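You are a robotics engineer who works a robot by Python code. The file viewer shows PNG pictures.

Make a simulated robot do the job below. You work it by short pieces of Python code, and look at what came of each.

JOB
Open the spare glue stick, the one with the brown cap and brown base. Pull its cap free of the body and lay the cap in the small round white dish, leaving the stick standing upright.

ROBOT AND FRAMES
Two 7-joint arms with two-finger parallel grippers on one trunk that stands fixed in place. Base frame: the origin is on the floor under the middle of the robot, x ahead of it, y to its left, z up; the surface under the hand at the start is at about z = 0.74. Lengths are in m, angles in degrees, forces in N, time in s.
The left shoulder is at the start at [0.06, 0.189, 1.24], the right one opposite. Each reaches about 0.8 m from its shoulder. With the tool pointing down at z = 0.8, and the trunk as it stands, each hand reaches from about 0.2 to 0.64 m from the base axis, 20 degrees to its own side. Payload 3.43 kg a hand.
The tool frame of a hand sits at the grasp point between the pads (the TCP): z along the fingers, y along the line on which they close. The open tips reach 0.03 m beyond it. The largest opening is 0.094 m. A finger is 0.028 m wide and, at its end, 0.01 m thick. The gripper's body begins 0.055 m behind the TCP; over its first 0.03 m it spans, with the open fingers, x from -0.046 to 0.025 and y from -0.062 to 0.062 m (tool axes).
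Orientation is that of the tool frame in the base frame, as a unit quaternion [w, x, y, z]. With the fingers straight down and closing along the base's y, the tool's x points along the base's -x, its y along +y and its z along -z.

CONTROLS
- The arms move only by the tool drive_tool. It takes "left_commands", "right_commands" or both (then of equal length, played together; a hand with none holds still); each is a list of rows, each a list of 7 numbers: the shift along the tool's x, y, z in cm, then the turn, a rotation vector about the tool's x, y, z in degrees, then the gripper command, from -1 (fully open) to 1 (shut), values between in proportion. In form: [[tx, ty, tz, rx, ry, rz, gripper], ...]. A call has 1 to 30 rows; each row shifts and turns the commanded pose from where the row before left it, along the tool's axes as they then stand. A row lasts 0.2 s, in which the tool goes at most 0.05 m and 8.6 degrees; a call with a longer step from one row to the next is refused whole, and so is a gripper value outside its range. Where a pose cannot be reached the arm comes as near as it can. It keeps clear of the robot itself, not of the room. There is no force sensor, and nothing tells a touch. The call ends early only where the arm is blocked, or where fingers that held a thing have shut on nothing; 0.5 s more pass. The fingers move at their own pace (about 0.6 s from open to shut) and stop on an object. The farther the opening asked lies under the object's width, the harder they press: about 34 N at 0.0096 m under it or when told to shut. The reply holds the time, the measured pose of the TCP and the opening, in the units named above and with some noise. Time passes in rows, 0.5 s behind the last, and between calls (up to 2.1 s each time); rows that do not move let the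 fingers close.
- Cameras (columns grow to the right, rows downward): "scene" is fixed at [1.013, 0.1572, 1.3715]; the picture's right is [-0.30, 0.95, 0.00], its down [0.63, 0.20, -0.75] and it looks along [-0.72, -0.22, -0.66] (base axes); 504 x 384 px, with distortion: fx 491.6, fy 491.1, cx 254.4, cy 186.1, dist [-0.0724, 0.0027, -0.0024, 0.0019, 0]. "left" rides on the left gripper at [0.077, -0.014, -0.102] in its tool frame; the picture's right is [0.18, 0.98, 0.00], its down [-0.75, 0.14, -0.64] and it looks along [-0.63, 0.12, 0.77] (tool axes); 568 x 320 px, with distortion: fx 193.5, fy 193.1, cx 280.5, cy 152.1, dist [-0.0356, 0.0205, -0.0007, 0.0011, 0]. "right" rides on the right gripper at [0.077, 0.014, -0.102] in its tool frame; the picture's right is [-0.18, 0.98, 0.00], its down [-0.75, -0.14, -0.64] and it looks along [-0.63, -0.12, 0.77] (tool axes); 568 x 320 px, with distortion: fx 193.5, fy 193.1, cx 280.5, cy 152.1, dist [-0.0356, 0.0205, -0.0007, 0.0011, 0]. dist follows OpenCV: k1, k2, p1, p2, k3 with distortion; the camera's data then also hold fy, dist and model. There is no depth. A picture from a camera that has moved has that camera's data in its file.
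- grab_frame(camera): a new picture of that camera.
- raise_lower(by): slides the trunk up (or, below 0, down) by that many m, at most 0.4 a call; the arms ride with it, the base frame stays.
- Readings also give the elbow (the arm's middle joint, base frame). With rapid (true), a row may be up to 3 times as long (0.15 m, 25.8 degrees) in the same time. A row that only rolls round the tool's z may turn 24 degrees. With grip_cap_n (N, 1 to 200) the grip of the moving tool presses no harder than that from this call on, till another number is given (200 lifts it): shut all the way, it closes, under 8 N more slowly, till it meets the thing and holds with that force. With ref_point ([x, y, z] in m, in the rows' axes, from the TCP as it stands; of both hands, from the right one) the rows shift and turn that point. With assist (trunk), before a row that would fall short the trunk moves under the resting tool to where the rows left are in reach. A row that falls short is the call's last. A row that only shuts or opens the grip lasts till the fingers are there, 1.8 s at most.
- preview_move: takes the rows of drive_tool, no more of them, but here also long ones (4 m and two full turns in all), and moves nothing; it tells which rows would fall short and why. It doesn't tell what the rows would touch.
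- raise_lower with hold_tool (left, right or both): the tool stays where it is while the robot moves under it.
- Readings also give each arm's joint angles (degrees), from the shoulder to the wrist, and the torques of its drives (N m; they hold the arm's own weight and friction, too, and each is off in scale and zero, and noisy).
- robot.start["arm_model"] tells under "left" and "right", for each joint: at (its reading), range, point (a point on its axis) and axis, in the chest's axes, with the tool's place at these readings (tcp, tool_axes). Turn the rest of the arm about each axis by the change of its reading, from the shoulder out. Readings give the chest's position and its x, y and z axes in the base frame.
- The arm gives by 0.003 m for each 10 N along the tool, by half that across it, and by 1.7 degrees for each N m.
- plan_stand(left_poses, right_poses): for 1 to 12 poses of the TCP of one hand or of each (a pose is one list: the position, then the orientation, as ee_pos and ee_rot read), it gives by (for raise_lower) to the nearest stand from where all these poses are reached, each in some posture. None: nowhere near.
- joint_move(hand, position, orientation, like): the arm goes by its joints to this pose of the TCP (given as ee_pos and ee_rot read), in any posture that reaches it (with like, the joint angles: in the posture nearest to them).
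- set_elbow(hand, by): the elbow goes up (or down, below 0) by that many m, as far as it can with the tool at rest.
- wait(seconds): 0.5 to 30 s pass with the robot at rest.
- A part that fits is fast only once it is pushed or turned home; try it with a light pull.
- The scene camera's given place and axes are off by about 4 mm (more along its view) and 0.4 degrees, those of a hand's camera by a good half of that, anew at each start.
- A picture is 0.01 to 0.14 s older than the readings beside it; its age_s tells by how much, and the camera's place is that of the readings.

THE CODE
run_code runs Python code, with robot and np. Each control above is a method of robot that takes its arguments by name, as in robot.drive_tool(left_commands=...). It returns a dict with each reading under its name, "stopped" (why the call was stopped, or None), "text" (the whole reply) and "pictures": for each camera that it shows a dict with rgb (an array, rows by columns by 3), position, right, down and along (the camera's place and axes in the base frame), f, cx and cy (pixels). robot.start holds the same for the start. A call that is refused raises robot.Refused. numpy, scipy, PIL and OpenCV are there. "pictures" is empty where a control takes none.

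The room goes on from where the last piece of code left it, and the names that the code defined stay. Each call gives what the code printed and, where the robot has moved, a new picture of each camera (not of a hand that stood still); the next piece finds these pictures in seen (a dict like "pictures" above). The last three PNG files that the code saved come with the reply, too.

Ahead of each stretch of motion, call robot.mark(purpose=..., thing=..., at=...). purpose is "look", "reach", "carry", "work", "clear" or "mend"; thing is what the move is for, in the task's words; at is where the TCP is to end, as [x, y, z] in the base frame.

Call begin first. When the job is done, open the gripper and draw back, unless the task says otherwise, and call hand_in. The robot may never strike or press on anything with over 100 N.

Request:
begin()

```text
The code runs in /workdir/runs/start0.
time_s: 0.0
left_ee_pos: [0.4186, 0.1298, 1.0242]
left_ee_rot: [-0.001, 0.0, 1.0, 0.0]
left_gripper_width: 0.0941
left_joint angles: [-9.5, 26.7, 22.3, 105.5, 0.0, 25.4, 9.5]
left_joint torques: [-0.15, -11.72, -7.2, -2.31, -0.01, -0.06, -0.08]
left_elbow: [0.2698, 0.1528, 1.4613]
right_ee_pos: [0.4472, -0.184, 1.0581]
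right_ee_rot: [-0.001, 0.0, 1.0, 0.0]
right_gripper_width: 0.094
right_joint angles: [-0.8, 17.9, 34.4, 91.1, 0.0, 36.6, 0.8]
right_joint torques: [-0.09, -11.0, -9.69, -4.02, -0.02, -0.01, 0.08]
right_elbow: [0.2569, -0.1845, 1.4609]
trunk travel left (down, up): [-0.812, 0.178]
chest position: [0.002, -0.0013, 1.2408]
chest axes: [[1.0, -0.0002, -0.0018], [0.0002, 1.0, 0.0002], [0.0018, -0.0002, 1.0]]
at 0 s; pictures: scene, right, left
```

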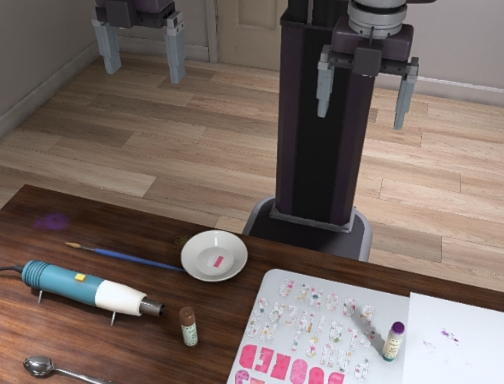

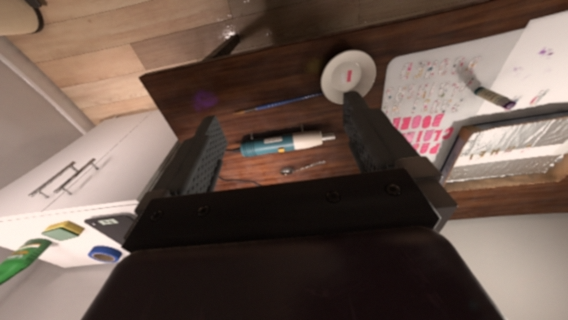

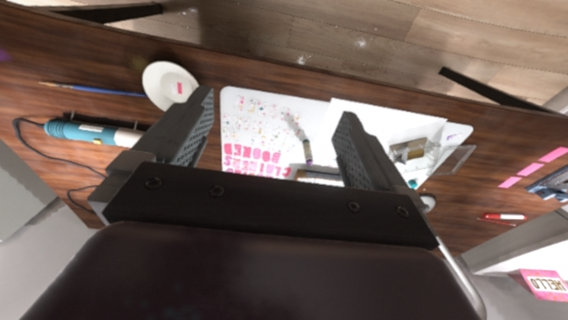

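```python
import cv2, json
from PIL import Image
S=robot.start
print(S.keys())
for c,p in S['pictures'].items():
    print(c,{k:(v if k!='rgb' else v.shape) for k,v in p.items()})
print(json.dumps(S['arm_model'],default=lambda x:x.tolist()))
def crop(p,box,s,name):
    im=Image.fromarray(p['rgb'] if isinstance(p,dict) else p).crop(box)
    im=im.resize((im.width*s,im.height*s),Image.BICUBIC); im.save(name)
crop(S['pictures']['scene'],(0,170,504,384),3,'a.png')
crop(S['pictures']['scene'],(150,285,230,365),10,'b.png')
crop(S['pictures']['right'],(200,0,568,230),4,'c.png')
```

```text
dict_keys(['stopped', 'text', 'time_s', 'left_ee_pos', 'left_ee_rot', 'left_gripper_width', 'left_joint angles', 'left_joint torques', 'left_elbow', 'right_ee_pos', 'right_ee_rot', 'right_gripper_width', 'right_joint angles', 'right_joint torques', 'right_elbow', 'trunk travel left (down, up)', 'chest position', 'chest axes', 'pictures', 'arm_model'])
scene {'position': array([1.013 , 0.1572, 1.3715]), 'right': array([-0.2974,  0.9547,  0.    ]), 'down': array([ 0.6265,  0.1952, -0.7546]), 'along': array([-0.7204, -0.2244, -0.6562]), 'f': 491.6, 'cx': 254.4, 'cy': 186.1, 'fy': 491.1, 'dist': array([-0.0724,  0.0027, -0.0024,  0.0019,  0.    ]), 'model': 'radial', 'age_s': 0.063, 'rgb': (384, 504, 3)}
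right {'position': array([ 0.3703, -0.1698,  1.1589]), 'right': array([1.820e-01, 9.833e-01, 1.000e-04]), 'down': array([ 0.7548, -0.1397,  0.6409]), 'along': array([ 0.6302, -0.1166, -0.7677]), 'f': 193.5, 'cx': 280.5, 'cy': 152.1, 'fy': 193.1, 'dist': array([-0.0356,  0.0205, -0.0007,  0.0011,  0.    ]), 'model': 'radial', 'age_s': 0.022, 'rgb': (320, 568, 3)}
left {'position': array([0.3416, 0.1145, 1.1256]), 'right': array([-1.827e-01,  9.832e-01, -1.000e-04]), 'down': array([0.7544, 0.1403, 0.6413]), 'along': array([ 0.6306,  0.117 , -0.7673]), 'f': 193.5, 'cx': 280.5, 'cy': 152.1, 'fy': 193.1, 'dist': array([-0.0356,  0.0205, -0.0007,  0.0011,  0.    ]), 'model': 'radial', 'age_s': 0.042, 'rgb': (320, 568, 3)}
{"left": {"at": [-9.47, 26.72, 22.31, 105.5, -0.01, 25.42, 9.46], "range": [[-129.0, 129.0], [-18.0, 155.0], [-26.0, 95.0], [2.0, 147.0], [-164.0, 164.0], [-115.0, 55.0], [-172.0, 172.0]], "point": [[0.058, 0.189, -0.0995], [0.0578, 0.189, 0.0005], [0.128, 0.1773, 0.1424], [0.2685, 0.1539, 0.2206], [0.3362, 0.1426, 0.1574], [0.4145, 0.1295, -0.0085], [0.4147, 0.1295, -0.0785]], "axis": [[-0.0018, 0.0002, 1.0], [0.1645, 0.9864, 0.0001], [0.1645, 0.9864, 0.0001], [0.1645, 0.9864, 0.0001], [-0.4256, 0.0709, 0.9021], [0.1646, 0.9864, 0.0002], [-0.0025, 0.0002, 1.0]], "slides": [false, false, false, false, false, false, false], "tcp": [0.415, 0.1295, -0.2135], "tool_axes": [[-1.0, 0.0002, -0.0025], [0.0002, 1.0, -0.0002], [0.0025, -0.0002, -1.0]]}, "right": {"at": [-0.82, 17.91, 34.43, 91.06, 0.0, 36.56, 0.83], "range": [[-129.0, 129.0], [-18.0, 155.0], [-26.0, 95.0], [2.0, 147.0], [-164.0, 164.0], [-115.0, 55.0], [-172.0, 172.0]], "point": [[0.058, -0.1886, -0.0995], [0.0578, -0.1886, 0.0005], [0.1064, -0.1879, 0.1517], [0.2531, -0.1858, 0.2215], [0.3326, -0.1847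, 0.1728], [0.4425, -0.1831, 0.0253], [0.4427, -0.1831, -0.0447]], "axis": [[0.0018, -0.0002, -1.0], [-0.0143, 0.9999, -0.0002], [-0.0143, 0.9999, -0.0002], [-0.0143, 0.9999, -0.0002], [0.5974, 0.0084, -0.8019], [-0.0144, 0.9999, -0.0002], [0.0023, -0.0002, -1.0]], "slides": [false, false, false, false, false, false, false], "tcp": [0.443, -0.1831, -0.1797], "tool_axes": [[-1.0, 0.0001, -0.0023], [0.0001, 1.0, -0.0002], [0.0023, -0.0002, -1.0]]}}
at 0 s; pictures: a.png, b.png, c.png
```

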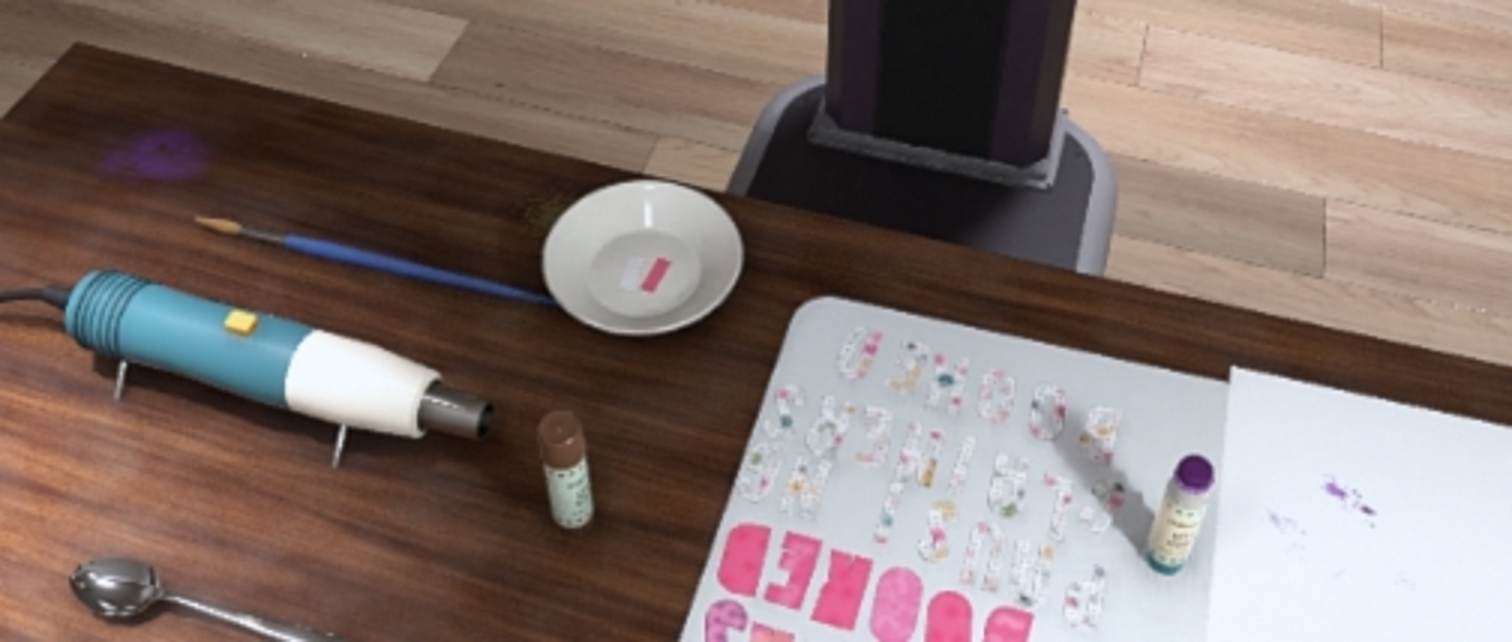

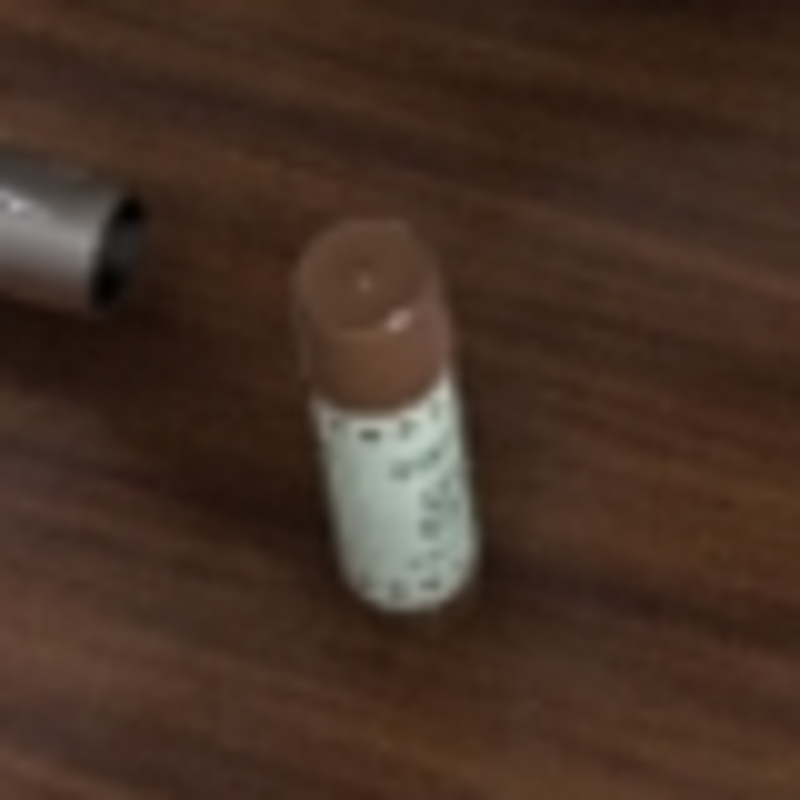

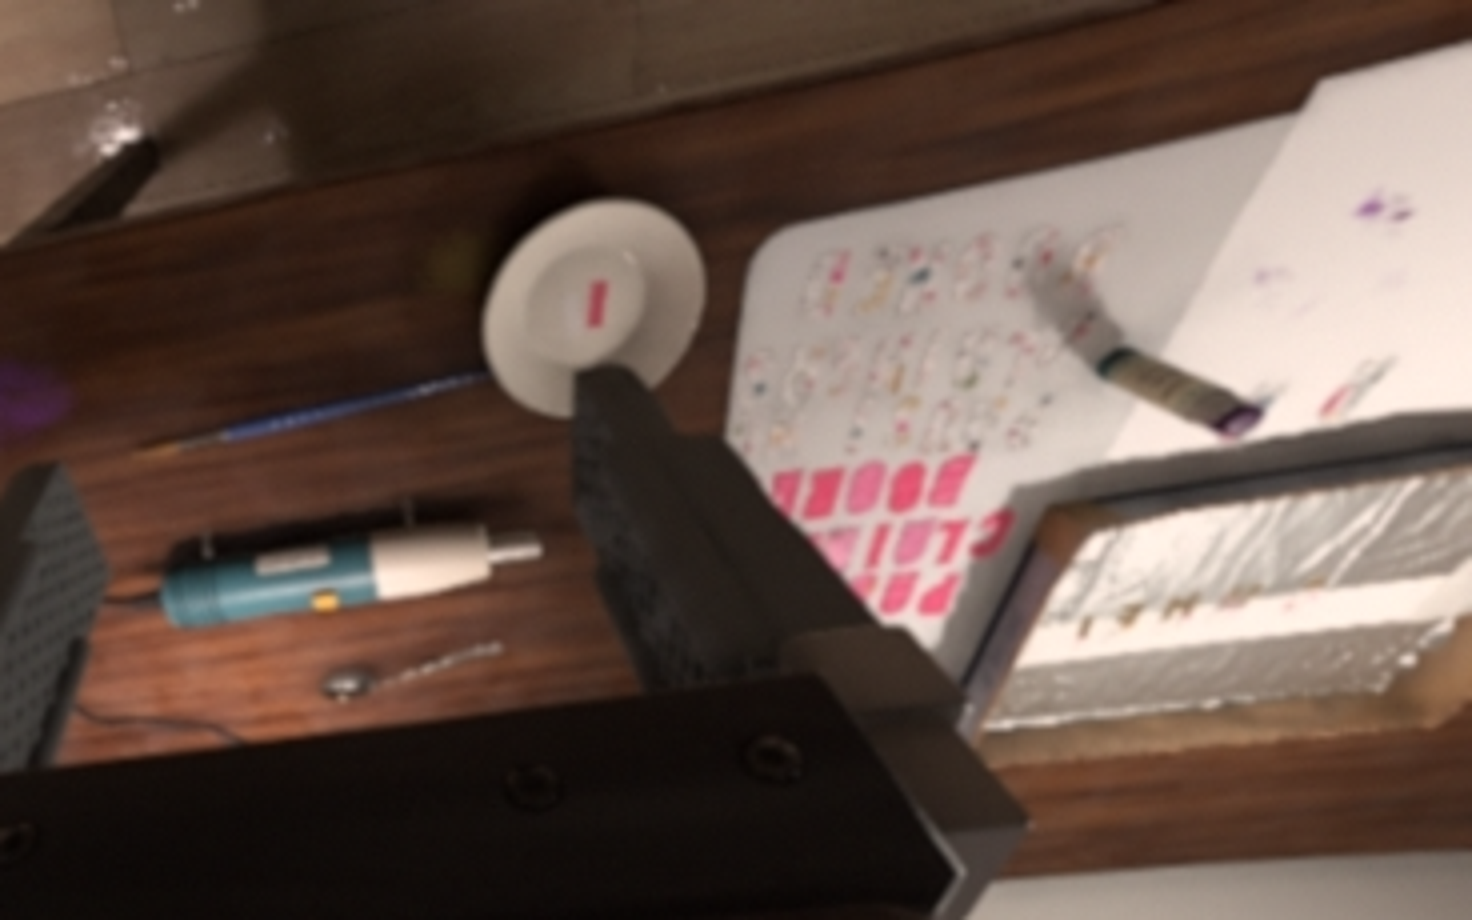

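```python
from scipy.spatial.transform import Rotation as Rot, Slerp
np.set_printoptions(precision=4,suppress=True,linewidth=160)
def Kof(p): return np.array([[p['f'],0,p['cx']],[0,p['fy'],p['cy']],[0,0,1.]])
def Rof(p): return np.array([p['right'],p['down'],p['along']])
def ray(p,uv):
    q=cv2.undistortPointsIter(np.array([[uv]],float),Kof(p),np.array(p['dist'],float),None,None,(3,50,1e-9))[0,0]
    d=Rof(p).T@np.array([q[0],q[1],1]); return np.array(p['position']),d/np.linalg.norm(d)
def onz(p,uv,z):
    o,d=ray(p,uv); return o+d*(z-o[2])/d[2]
def proj(p,X):
    X=np.atleast_2d(X).astype(float); Xc=(X-p['position'])@Rof(p).T
    return cv2.projectPoints(Xc,np.zeros(3),np.zeros(3),Kof(p),np.array(p['dist'],float))[0][:,0]
def tri(*obs):
    A=np.zeros((3,3));b=np.zeros(3);rs=[ray(p,uv) for p,uv in obs]
    for o,d in rs:
        M=np.eye(3)-np.outer(d,d);A+=M;b+=M@o
    X=np.linalg.solve(A,b); return X,[round(float(np.linalg.norm(np.cross(X-o,d))),4) for o,d in rs]
def avg(cam,n=8):
    ps=[robot.grab_frame(camera=cam)['pictures'][cam] for _ in range(n)]
    p=dict(ps[-1]); p['rgb']=np.mean([q['rgb'].astype(float) for q in ps],0).round().astype(np.uint8)
    for k in ('position','right','down','along'): p[k]=np.mean([q[k] for q in ps],0)
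    return p
sc0=avg('scene');l0=avg('left');r0=avg('right')
def gam(p,g=0.6): return (255*(p['rgb']/255.)**g).astype(np.uint8)
crop(gam(sc0),(150,285,230,365),10,'b.png')
crop(gam(l0,0.8),(0,20,330,230),5,'a.png')
crop(gam(l0,0.9),(250,60,568,250),5,'c.png')
```

```text
at 0 s; pictures: b.png, a.png, c.png
```

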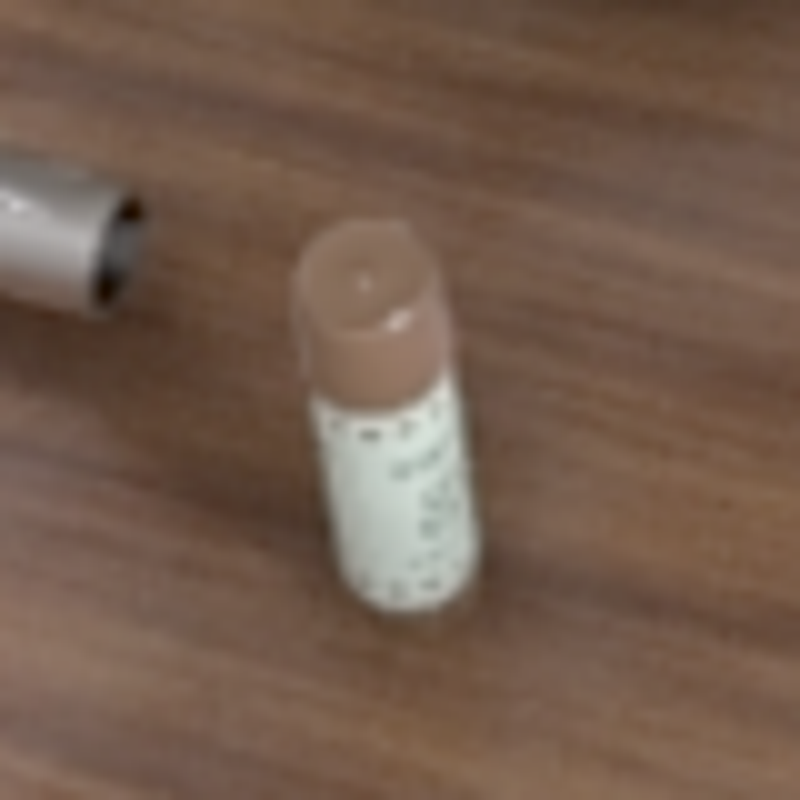

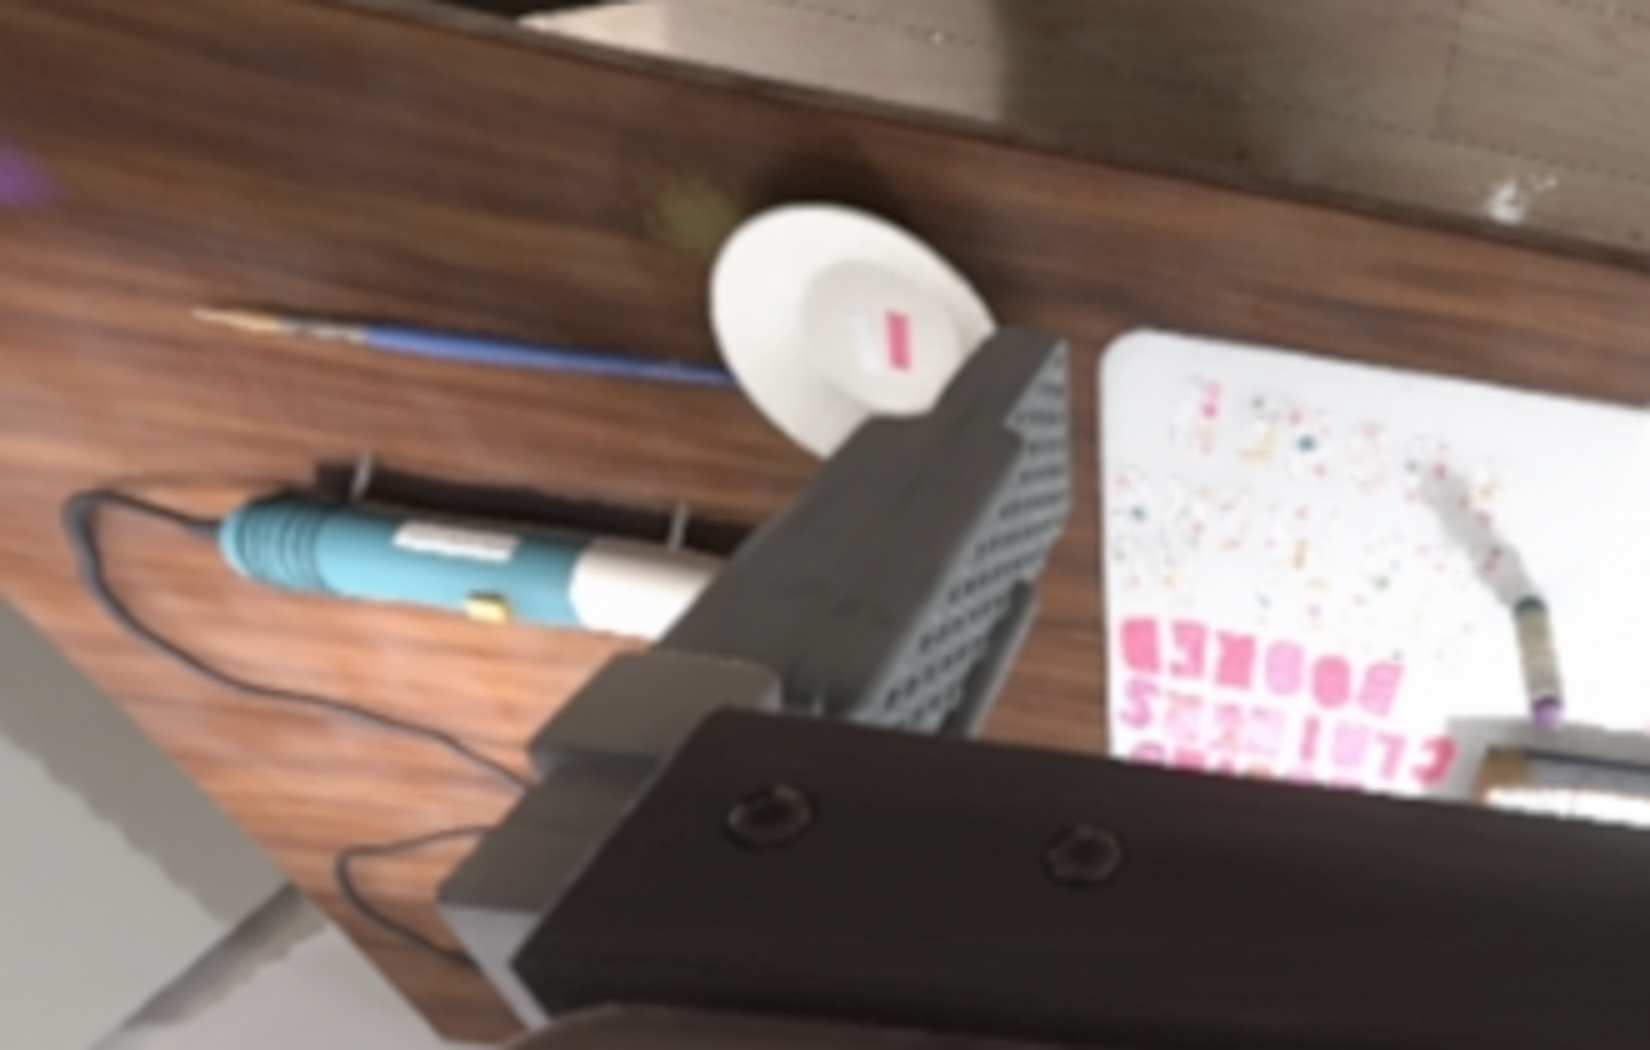

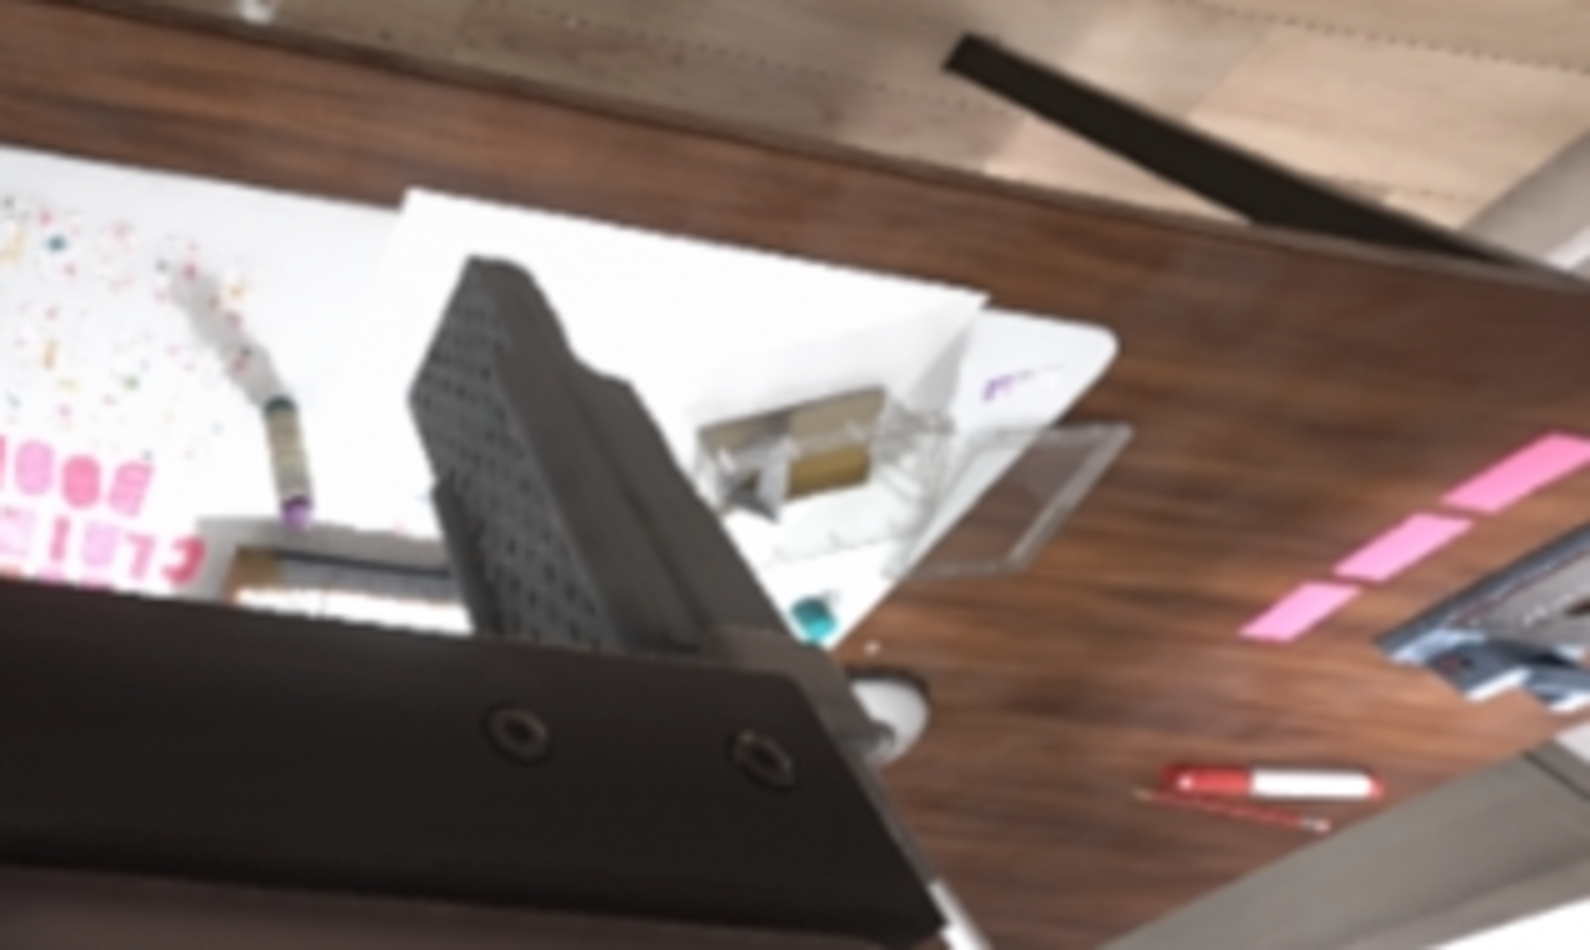

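```python
def cv_(x0,y0,s): return lambda X,Y:(x0+X/s-0.5,y0+Y/s-0.5)
A=cv_(0,170,3);Rr=cv_(200,0,4);L=cv_(0,20,5);L2=cv_(250,60,5);B=cv_(150,285,10)
F={
'pink in dish':[(sc0,A(655,275)),(r0,Rr(597,304)),(l0,L(897,341))],
'teal dot':[(sc0,A(946,380)),(r0,Rr(921,275)),(l0,L(1306,442))],
'teal dot2':[(sc0,A(785,422)),(r0,Rr(759,387)),(l0,L(1136,512))],
'paper corner':[(sc0,A(1233,367)),(r0,Rr(1322,79)),(l0,L2(411,188))],
'brush tip':[(sc0,A(194,218)),(r0,Rr(135,455)),(l0,L(192,314))],
'brush blue':[(sc0,A(286,241)),(r0,Rr(222,436)),(l0,L(366,334))],
'switch':[(sc0,A(241,319)),(r0,Rr(325,602)),(l0,L(485,608))],
'purple top':[(sc0,A(1195,468)),(r0,Rr(1240,422)),(l0,L(1547,716))],
'nozzle':[(sc0,A(486,420)),(r0,Rr(541,548))],
'frame corner':[(r0,Rr(1047,507)),(l0,L(1484,748))],
'purple stain':[(sc0,A(1333,488)),(r0,Rr(1371,208))],
}
for k,o in F.items(): print(k,*tri(*o))
for z in (0.74,0.75,0.8,0.81,0.82,0.83): print(z,'captop',onz(sc0,B(366,277),z),'label bottom front',onz(sc0,B(415,610),z),'label top front',onz(sc0,B(385,411),z))
print('dish rim',[onz(sc0,A(*q),0.765) for q in [(542,260),(744,255),(645,180),(640,336)]])
# top-down ortho maps
def ortho(p,z,x=(0.25,0.95),y=(-0.5,0.5),res=0.001):
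    xs=np.arange(x[0],x[1],res);ys=np.arange(y[0],y[1],res)
    X,Y=np.meshgrid(xs,ys,indexing='ij');P=np.c_[X.ravel(),Y.ravel(),np.full(X.size,z)]
    uv=proj(p,P).astype(np.float32); uv[((P-p['position'])@p['along'])<0.01]=-10
    im=cv2.remap(gam(p,0.8),uv[:,0].reshape(X.shape),uv[:,1].reshape(X.shape),cv2.INTER_CUBIC)
    for gx in np.arange(np.ceil(x[0]*10)/10,x[1],0.1):
        i=int(round((gx-x[0])/res));cv2.line(im,(0,i),(im.shape[1],i),(0,255,0),1);cv2.putText(im,'x%.1f'%gx,(2,i-2),0,0.5,(255,255,0),1)
    for gy in np.arange(np.ceil(y[0]*10)/10,y[1],0.1):
        j=int(round((gy-y[0])/res));cv2.line(im,(j,0),(j,im.shape[0]),(0,255,0),1);cv2.putText(im,'y%.1f'%gy,(j+2,14),0,0.5,(255,255,0),1)
    return im
for n,p in (('a',sc0),('b',r0),('c',l0)): Image.fromarray(ortho(p,0.74)).save(n+'.png')
```

```text
pink in dish [ 0.5257 -0.0571  0.7492] [0.0015, 0.003, 0.0034]
teal dot [0.5433 0.1096 0.7431] [0.0011, 0.0026, 0.0028]
teal dot2 [0.5924 0.0372 0.7428] [0.0013, 0.0027, 0.0029]
paper corner [0.4911 0.2524 0.7419] [0.0006, 0.0018, 0.002]
brush tip [ 0.5667 -0.3244  0.7487] [0.0023, 0.0043, 0.0044]
brush blue [ 0.564  -0.2683  0.7461] [0.0016, 0.0033, 0.0043]
switch [ 0.655  -0.2249  0.8004] [0.0015, 0.0037, 0.0044]
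purple top [0.6142 0.2291 0.8176] [0.0005, 0.0014, 0.0014]
nozzle [ 0.6593 -0.0915  0.778 ] [0.0013, 0.0013]
frame corner [0.7019 0.2251 0.7522] [0.0015, 0.0015]
purple stain [0.5542 0.3058 0.745 ] [0.001, 0.001]
0.74 captop [ 0.6301 -0.071   0.74  ] label bottom front [ 0.6807 -0.0419  0.74  ] label top front [ 0.6512 -0.059   0.74  ]
0.75 captop [ 0.6362 -0.0673  0.75  ] label bottom front [ 0.686  -0.0387  0.75  ] label top front [ 0.6569 -0.0555  0.75  ]
0.8 captop [ 0.6665 -0.0493  0.8   ] label bottom front [ 0.7123 -0.023   0.8   ] label top front [ 0.6856 -0.0384  0.8   ]
0.81 captop [ 0.6726 -0.0457  0.81  ] label bottom front [ 0.7175 -0.0198  0.81  ] label top front [ 0.6913 -0.035   0.81  ]
0.82 captop [ 0.6786 -0.0421  0.82  ] label bottom front [ 0.7228 -0.0167  0.82  ] label top front [ 0.697  -0.0316  0.82  ]
0.83 captop [ 0.6847 -0.0384  0.83  ] label bottom front [ 0.7281 -0.0135  0.83  ] label top front [ 0.7027 -0.0281  0.83  ]
dish rim [array([ 0.5485, -0.1136,  0.765 ]), array([ 0.5123, -0.0105,  0.765 ]), array([ 0.4755, -0.0817,  0.765 ]), array([ 0.5807, -0.0447,  0.765 ])]
at 0 s; pictures: a.png, b.png, c.png
```

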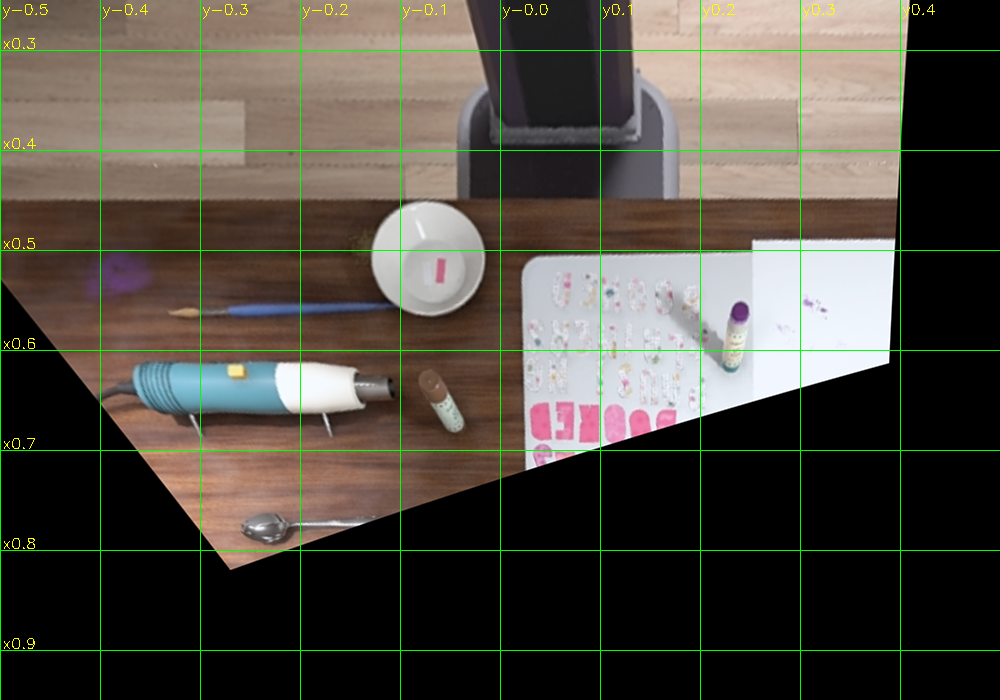

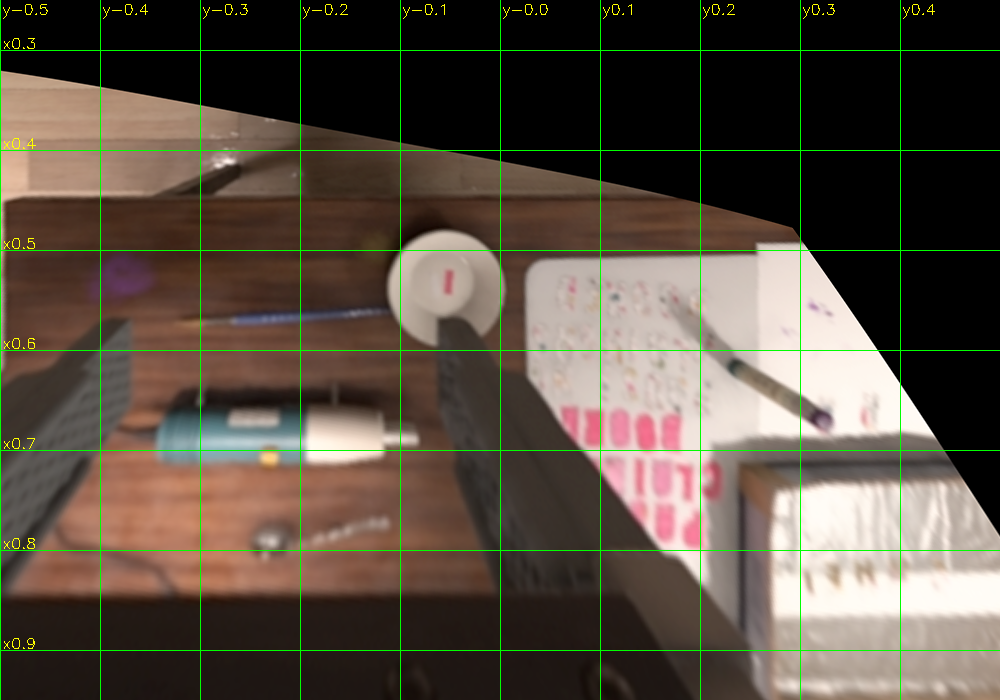

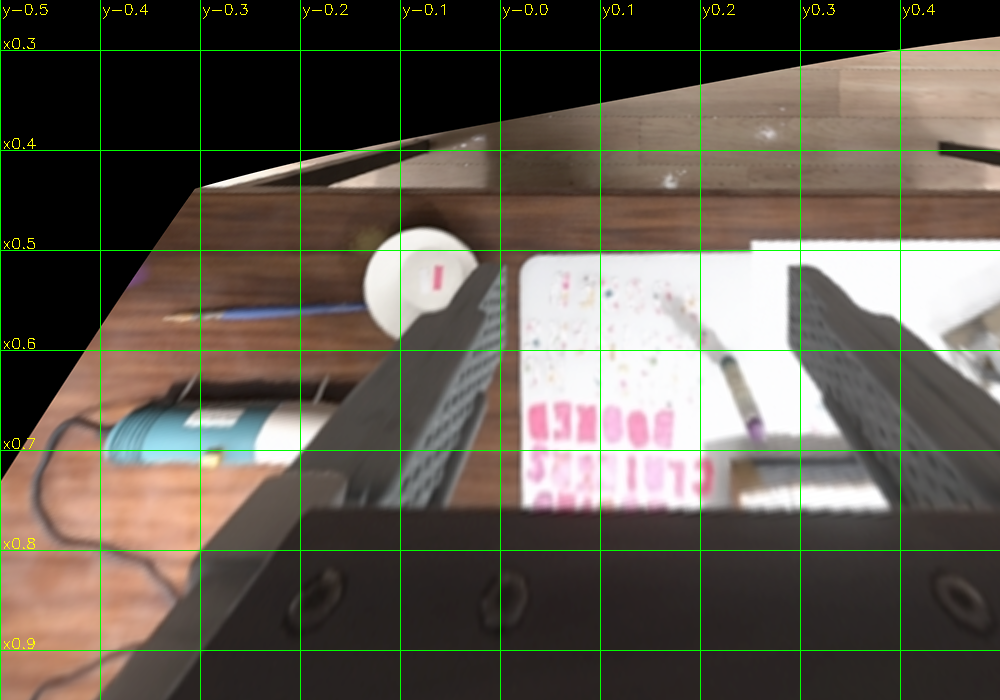

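```python
crop(gam(sc0,0.6),(290,0,450,140),8,'a.png')
crop(gam(l0,0.55),(90,70,450,250),4,'b.png')
crop(gam(sc0,0.6),(70,0,210,100),8,'c.png')
```

```text
at 0 s; pictures: a.png, b.png, c.png
```

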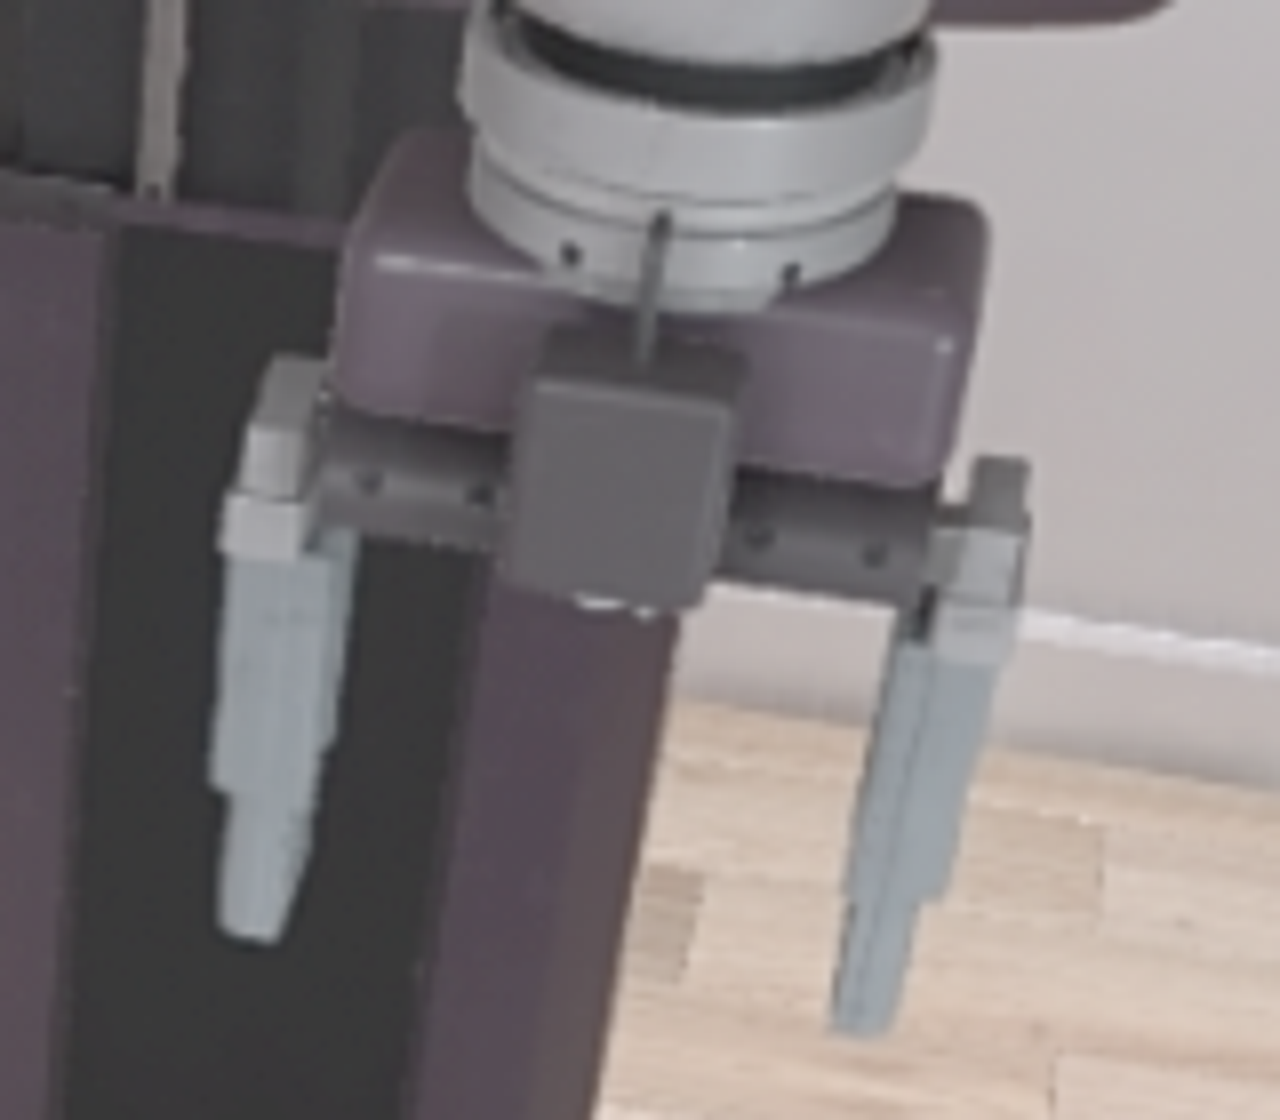

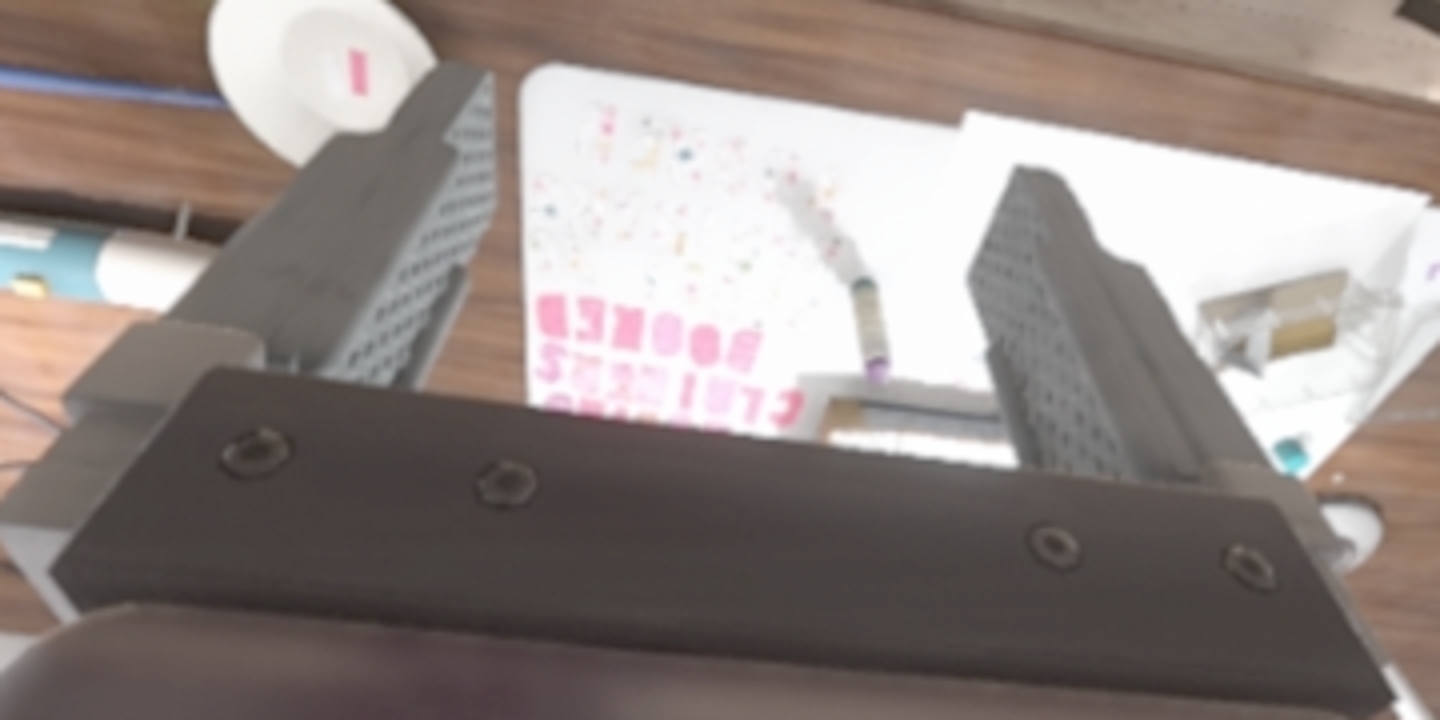

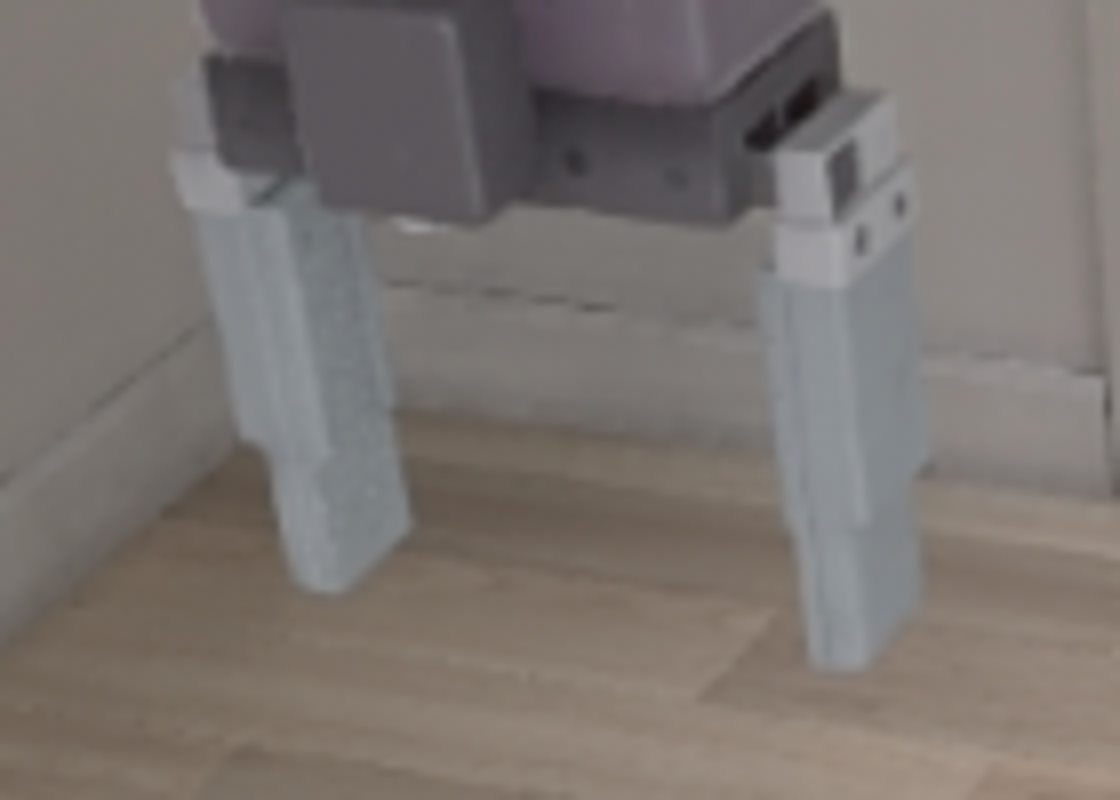

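```python
from scipy.optimize import least_squares
def q2R(q): return Rot.from_quat([q[1],q[2],q[3],q[0]]).as_matrix()
def R2q(R): x=Rot.from_matrix(R).as_quat(); return [float(x[3]),float(x[0]),float(x[1]),float(x[2])]
C=cv_(90,70,4)
pl=np.array(S['left_ee_pos']);Rl=q2R(S['left_ee_rot'])
def ontool(p,uv,P,R,ax,val):
    o,d=ray(p,uv);o=R.T@(o-P);d=R.T@d;return o+d*(val-o[ax])/d[ax]
for uv,y in (((493,70),-.047),((496,205),-.047),((1017,165),.047),((967,275),.047)): print(ontool(l0,C(*uv),pl,Rl,1,y))
AM=S['arm_model']
def fk(h,q):
    m=AM[h];R=np.eye(3);t=np.zeros(3);pts=[]
    for i in range(7):
        a=np.array(m['axis'][i]);a=a/np.linalg.norm(a);p=np.array(m['point'][i]);pts.append(R@p+t)
        Ri=cv2.Rodrigues(a*np.radians(q[i]-m['at'][i]))[0]
        t=R@(p-Ri@p)+t;R=R@Ri
    return R@np.array(m['tcp'])+t,R@np.array(m['tool_axes']).T,pts
CH=np.array(S['chest position']);CR=np.array(S['chest axes']).T
def ik(h,P,R,dz=0,q0=None):
    m=AM[h];rg=np.array(m['range']);Pc=CR.T@(P-CH-[0,0,dz]);Rc=CR.T@R
    def f(q):
        p,r,_=fk(h,q);return np.r_[(p-Pc)*1000,np.degrees(cv2.Rodrigues(r.T@Rc)[0].ravel())*3]
    s=least_squares(f,np.clip(m['at'] if q0 is None else q0,rg[:,0]+.1,rg[:,1]-.1),bounds=(rg[:,0],rg[:,1]),max_nfev=60)
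    return s.x,np.linalg.norm(s.fun)
def ori(az,th,flip=False):
    a,t=np.radians([az,th]);z=np.array([np.cos(t)*np.cos(a),np.cos(t)*np.sin(a),-np.sin(t)]);y=np.array([-np.sin(a),np.cos(a),0])
    if flip:y=-y
    return np.c_[np.cross(y,z),y,z]
ST=np.array([0.677,-0.043])
for dz in (0,-0.1,-0.2):
  print('dz',dz)
  for az,th in ((-50,40),(-60,40),(-70,40),(-80,40),(-70,30)):
    R=ori(az,th);P=np.r_[ST,0.773]-0.015*R[:,2];q,e=ik('left',P,R,dz);print(' L',az,th,q.round(0),round(e,1))
  for az,th in ((15,80),(50,45),(60,45),(70,45),(70,60),(50,60),(50,70),(70,70)):
    R=ori(az,th);P=np.r_[ST,0.81]-0.022*R[:,2];q,e=ik('right',P,R,dz);print(' R',az,th,q.round(0),round(e,1))
```

```text
[ 0.0269 -0.047   0.0111]
[ 0.0041 -0.047   0.0099]
[0.0147 0.047  0.0364]
[-0.0132  0.047   0.0373]
dz 0
 L -50 40 [-14. 115. -24.  57. -49. -26.  23.] 39.8
 L -60 40 [ -11.  122.  -12.   20. -106.  -32.   73.] 29.7
 L -70 40 [  -9.  121.  -12.   20. -110.  -37.   70.] 44.2
 L -80 40 [  -9.  120.  -12.   20. -114.  -42.   66.] 59.5
 L -70 30 [ -8. 123. -12.  20. -96. -41.  58.] 49.5
 R 15 80 [-13. 110. -12.  20.   0.  47.  -2.] 25.6
 R 50 45 [  -3.  101.    2.   34.   75.   33. -110.] 0.0
 R 60 45 [  -1.  117.  -12.   20. -122.  -44.   82.] 5.5
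 R 70 45 [  -0.  116.  -12.   20. -124.  -48.   76.] 21.5
 R 70 60 [  -5.  113.  -12.   20. -144.  -47.   94.] 22.4
 R 50 60 [ -6. 113. -12.  20.  32.  41. -64.] 1.3
 R 50 70 [  -9.  111.  -12.   20. -162.  -44.  128.] 14.5
 R 70 70 [  -8.  111.  -12.   20. -158.  -48.  105.] 28.1
dz -0.1
 L -50 40 [-11.  98. -13.  55. -85. -29.  57.] 0.0
 L -60 40 [  -9.  106.  -17.   41. -106.  -38.   72.] 0.0
 L -70 40 [  -8.  112.  -12.   20. -119.  -49.   81.] 10.1
 L -80 40 [  -7.  112.  -12.   20. -121.  -53.   76.] 27.4
 L -70 30 [  -6.  115.  -12.   20. -105.  -51.   69.] 12.6
 R 15 80 [-13.  96. -12.  29.   0.  55.  -2.] 8.4
 R 50 45 [  -3.   87.  -14.   69.   84.   32. -120.] 0.0
 R 60 45 [  -1.   86.   -2.   51.   68.   41. -111.] 0.0
 R 70 45 [   0.   97.   -8.   34.   55.   54. -103.] 0.0
 R 70 60 [ -4.  98. -12.  30.  34.  55. -83.] 2.5
 R 50 60 [ -6.  84.  -7.  53.  40.  33. -74.] 0.0
 R 50 70 [ -9.  82.  -4.  50.  22.  35. -57.] 13.6
 R 70 70 [ -7.  97. -12.  30.  21.  55. -73.] 10.3
dz -0.2
 L -50 40 [ -11.   60.   37.   33.   78.   29. -104.] 0.0
 L -60 40 [ -9.  68.  33.  24.  66.  40. -99.] 0.0
 L -70 40 [  -7.   83.    6.   33.   62.   50. -102.] 0.0
 L -80 40 [  -6.  102.  -12.   20. -126.  -63.   85.] 7.3
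 L -70 30 [  -5.   83.   21.   17. -107.  -55.   72.] 0.0
 R 15 80 [-13.  79. -12.  45.   0.  55.  -2.] 10.3
 R 50 45 [  -3.   52.   32.   47.   67.   34. -100.] 0.0
 R 60 45 [  -1.   61.   20.   46.   61.   44. -102.] 0.0
 R 70 45 [   0.   78.   -5.   51.   55.   54. -103.] 0.0
 R 70 60 [ -4.  81. -12.  47.  34.  55. -83.] 2.8
 R 50 60 [ -6.  70.  -6.  61.  35.  37. -69.] 0.0
 R 50 70 [ -9.  70.   6.  37.  17.  52. -50.] 0.0
 R 70 70 [ -7.  80. -12.  46.  21.  55. -73.] 11.8
at 0 s; pictures: none, as the robot has not moved
```

```python
def boxes(h,w):
    s=-1 if h=='left' else 1;b=[]
    for g in (-1,1):
        b.append(('tip',[-.0145,.0145],sorted([g*w/2,g*(w/2+.011)]),[0,.031]))
        b.append(('fing',[-.016,.016],sorted([g*w/2,g*(w/2+.019)]),[-.055,.003]))
    b+= [('rail',[-.025,.025],[-.062,.062],[-.08,-.055]),('body',[-.032,.032],[-.062,.062],[-.115,-.078]),('block',[-.048,-.025],[-.021,.021],[-.105,-.055]),
         ('wrist',[-.042,.042],[-.042,.042],[-.25,-.115]),('cam',[.055,.105],[s*.014-.025,s*.014+.025],[-.135,-.085])]
    return b
def samp(b,d=0.005):
    ax=[np.linspace(l,u,max(2,int((u-l)/d)+1)) for l,u in b[1:]];G=np.stack(np.meshgrid(*ax,indexing='ij'),-1)
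    m=np.ones(G.shape[:3],bool);m[1:-1,1:-1,1:-1]=False;return G[m]
def sdf(b,X):
    lo=np.array([v[0] for v in b[1:]]);hi=np.array([v[1] for v in b[1:]]);q=np.maximum(lo-X,X-hi)
    return np.linalg.norm(np.maximum(q,0),axis=1)+np.minimum(q.max(1),0)
def clear(PL,RL,wl,PR,RR,wr):
    out=[]
    for a in boxes('left',wl):
        X=((samp(a)@RL.T+PL)-PR)@RR
        for b in boxes('right',wr): out.append((round(float(sdf(b,X).min()),4),a[0],b[0]))
    out.sort();f=[o for o in out if not(o[1] in('tip','fing') and o[2] in('tip','fing'))]
    return out[0],f[0]
def lowest(h,P,R,w): return {b[0]:round(float((samp(b)@R.T+P)[:,2].min()),3) for b in boxes(h,w)}
def rpose(az,th,xy,zc,d=0.009):
    R=ori(az,th);u=np.array([np.cos(np.radians(az)),np.sin(np.radians(az)),0])
    return np.r_[xy,zc]-d*u-R@np.array([.014,0,.03]),R
for la,lt in ((-70,40),(-70,35),(-60,35)):
    RL=ori(la,lt);PL=np.r_[ST,0.772]-0.016*RL[:,2];print(la,lt,lowest('left',PL,RL,.02),ik('left',PL,RL,-0.18))
    for ra,rt in ((50,60),(60,60),(60,50),(65,55),(40,55)):
        PR,RR=rpose(ra,rt,ST,0.801);q,e=ik('right',PR,RR,-0.18)
        print('   ',ra,rt,clear(PL,RL,.02,PR,RR,.04),clear(PL,RL,.02,PR+[0,0,.03],RR,.02)[1],q.round(0),round(e,1))
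```

```text
-70 40 {'tip': 0.751, 'fing': 0.768, 'rail': 0.798, 'body': 0.808, 'block': 0.837, 'wrist': 0.824, 'cam': 0.756} (array([  -7.2967,   86.7259,    7.2459,   27.2489,   61.6423,   50.6715, -100.8165]), np.float64(2.7558072465391274e-09))
    50 60 ((-0.0054, 'fing', 'tip'), (-0.0017, 'block', 'fing')) (0.0012, 'block', 'tip') [ -6.  66.   7.  53.  35.  37. -69.] 0.0
    60 60 ((-0.0043, 'fing', 'tip'), (0.0034, 'block', 'fing')) (0.0007, 'block', 'tip') [ -5.  71.   4.  46.  35.  46. -77.] 0.0
    60 50 ((-0.0038, 'fing', 'tip'), (0.0085, 'block', 'fing')) (0.002, 'block', 'tip') [ -2.  64.  15.  47.  53.  43. -95.] 0.0
    65 55 ((-0.0028, 'fing', 'tip'), (0.0087, 'block', 'fing')) (0.0029, 'block', 'tip') [  -3.   76.   -6.   52. -137.  -48.   91.] 0.0
    40 55 ((-0.0051, 'fing', 'tip'), (-0.0031, 'block', 'fing')) (0.0011, 'block', 'tip') [ -7.  69.  -9.  75.  52.  23. -78.] 0.0
-70 35 {'tip': 0.752, 'fing': 0.766, 'rail': 0.792, 'body': 0.8, 'block': 0.833, 'wrist': 0.813, 'cam': 0.744} (array([  -6.2204,   88.2859,    5.2412,   30.51  , -110.3554,  -51.5987,   71.5086]), np.float64(0.0003362712677666536))
    50 60 ((-0.0029, 'fing', 'tip'), (0.0008, 'block', 'fing')) (0.0063, 'block', 'tip') [ -6.  66.   7.  53.  35.  37. -69.] 0.0
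    60 60 ((-0.0021, 'fing', 'tip'), (0.0059, 'block', 'fing')) (0.0067, 'block', 'tip') [ -5.  71.   4.  46.  35.  46. -77.] 0.0
    60 50 ((-0.0014, 'fing', 'tip'), (0.0111, 'block', 'fing')) (0.007, 'block', 'tip') [ -2.  64.  15.  47.  53.  43. -95.] 0.0
    65 55 ((-0.0004, 'fing', 'tip'), (0.0114, 'block', 'fing')) (0.0071, 'block', 'tip') [  -3.   76.   -6.   52. -137.  -48.   91.] 0.0
    40 55 ((-0.0037, 'fing', 'tip'), (-0.0009, 'block', 'fing')) (0.007, 'block', 'tip') [ -7.  69.  -9.  75.  52.  23. -78.] 0.0
-60 35 {'tip': 0.752, 'fing': 0.766, 'rail': 0.792, 'body': 0.8, 'block': 0.833, 'wrist': 0.813, 'cam': 0.744} (array([ -7.9817,  82.5832,  -0.7698,  54.3488, -92.9704, -40.2712,  57.592 ]), np.float64(2.6886645184565534e-07))
    50 60 ((-0.0037, 'fing', 'tip'), (-0.003, 'block', 'fing')) (0.0068, 'block', 'tip') [ -6.  66.   7.  53.  35.  37. -69.] 0.0
    60 60 ((-0.0029, 'fing', 'tip'), (0.0008, 'block', 'fing')) (0.0063, 'block', 'tip') [ -5.  71.   4.  46.  35.  46. -77.] 0.0
    60 50 ((-0.002, 'fing', 'tip'), (0.0056, 'block', 'fing')) (0.0066, 'block', 'tip') [ -2.  64.  15.  47.  53.  43. -95.] 0.0
    65 55 ((-0.0026, 'fing', 'tip'), (0.0059, 'block', 'fing')) (0.0067, 'block', 'tip') [  -3.   76.   -6.   52. -137.  -48.   91.] 0.0
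    40 55 ((-0.0052, 'block', 'fing'), (-0.0052, 'block', 'fing')) (0.0078, 'block', 'fing') [ -7.  69.  -9.  75.  52.  23. -78.] 0.0
at 0 s; pictures: none, as the robot has not moved
```

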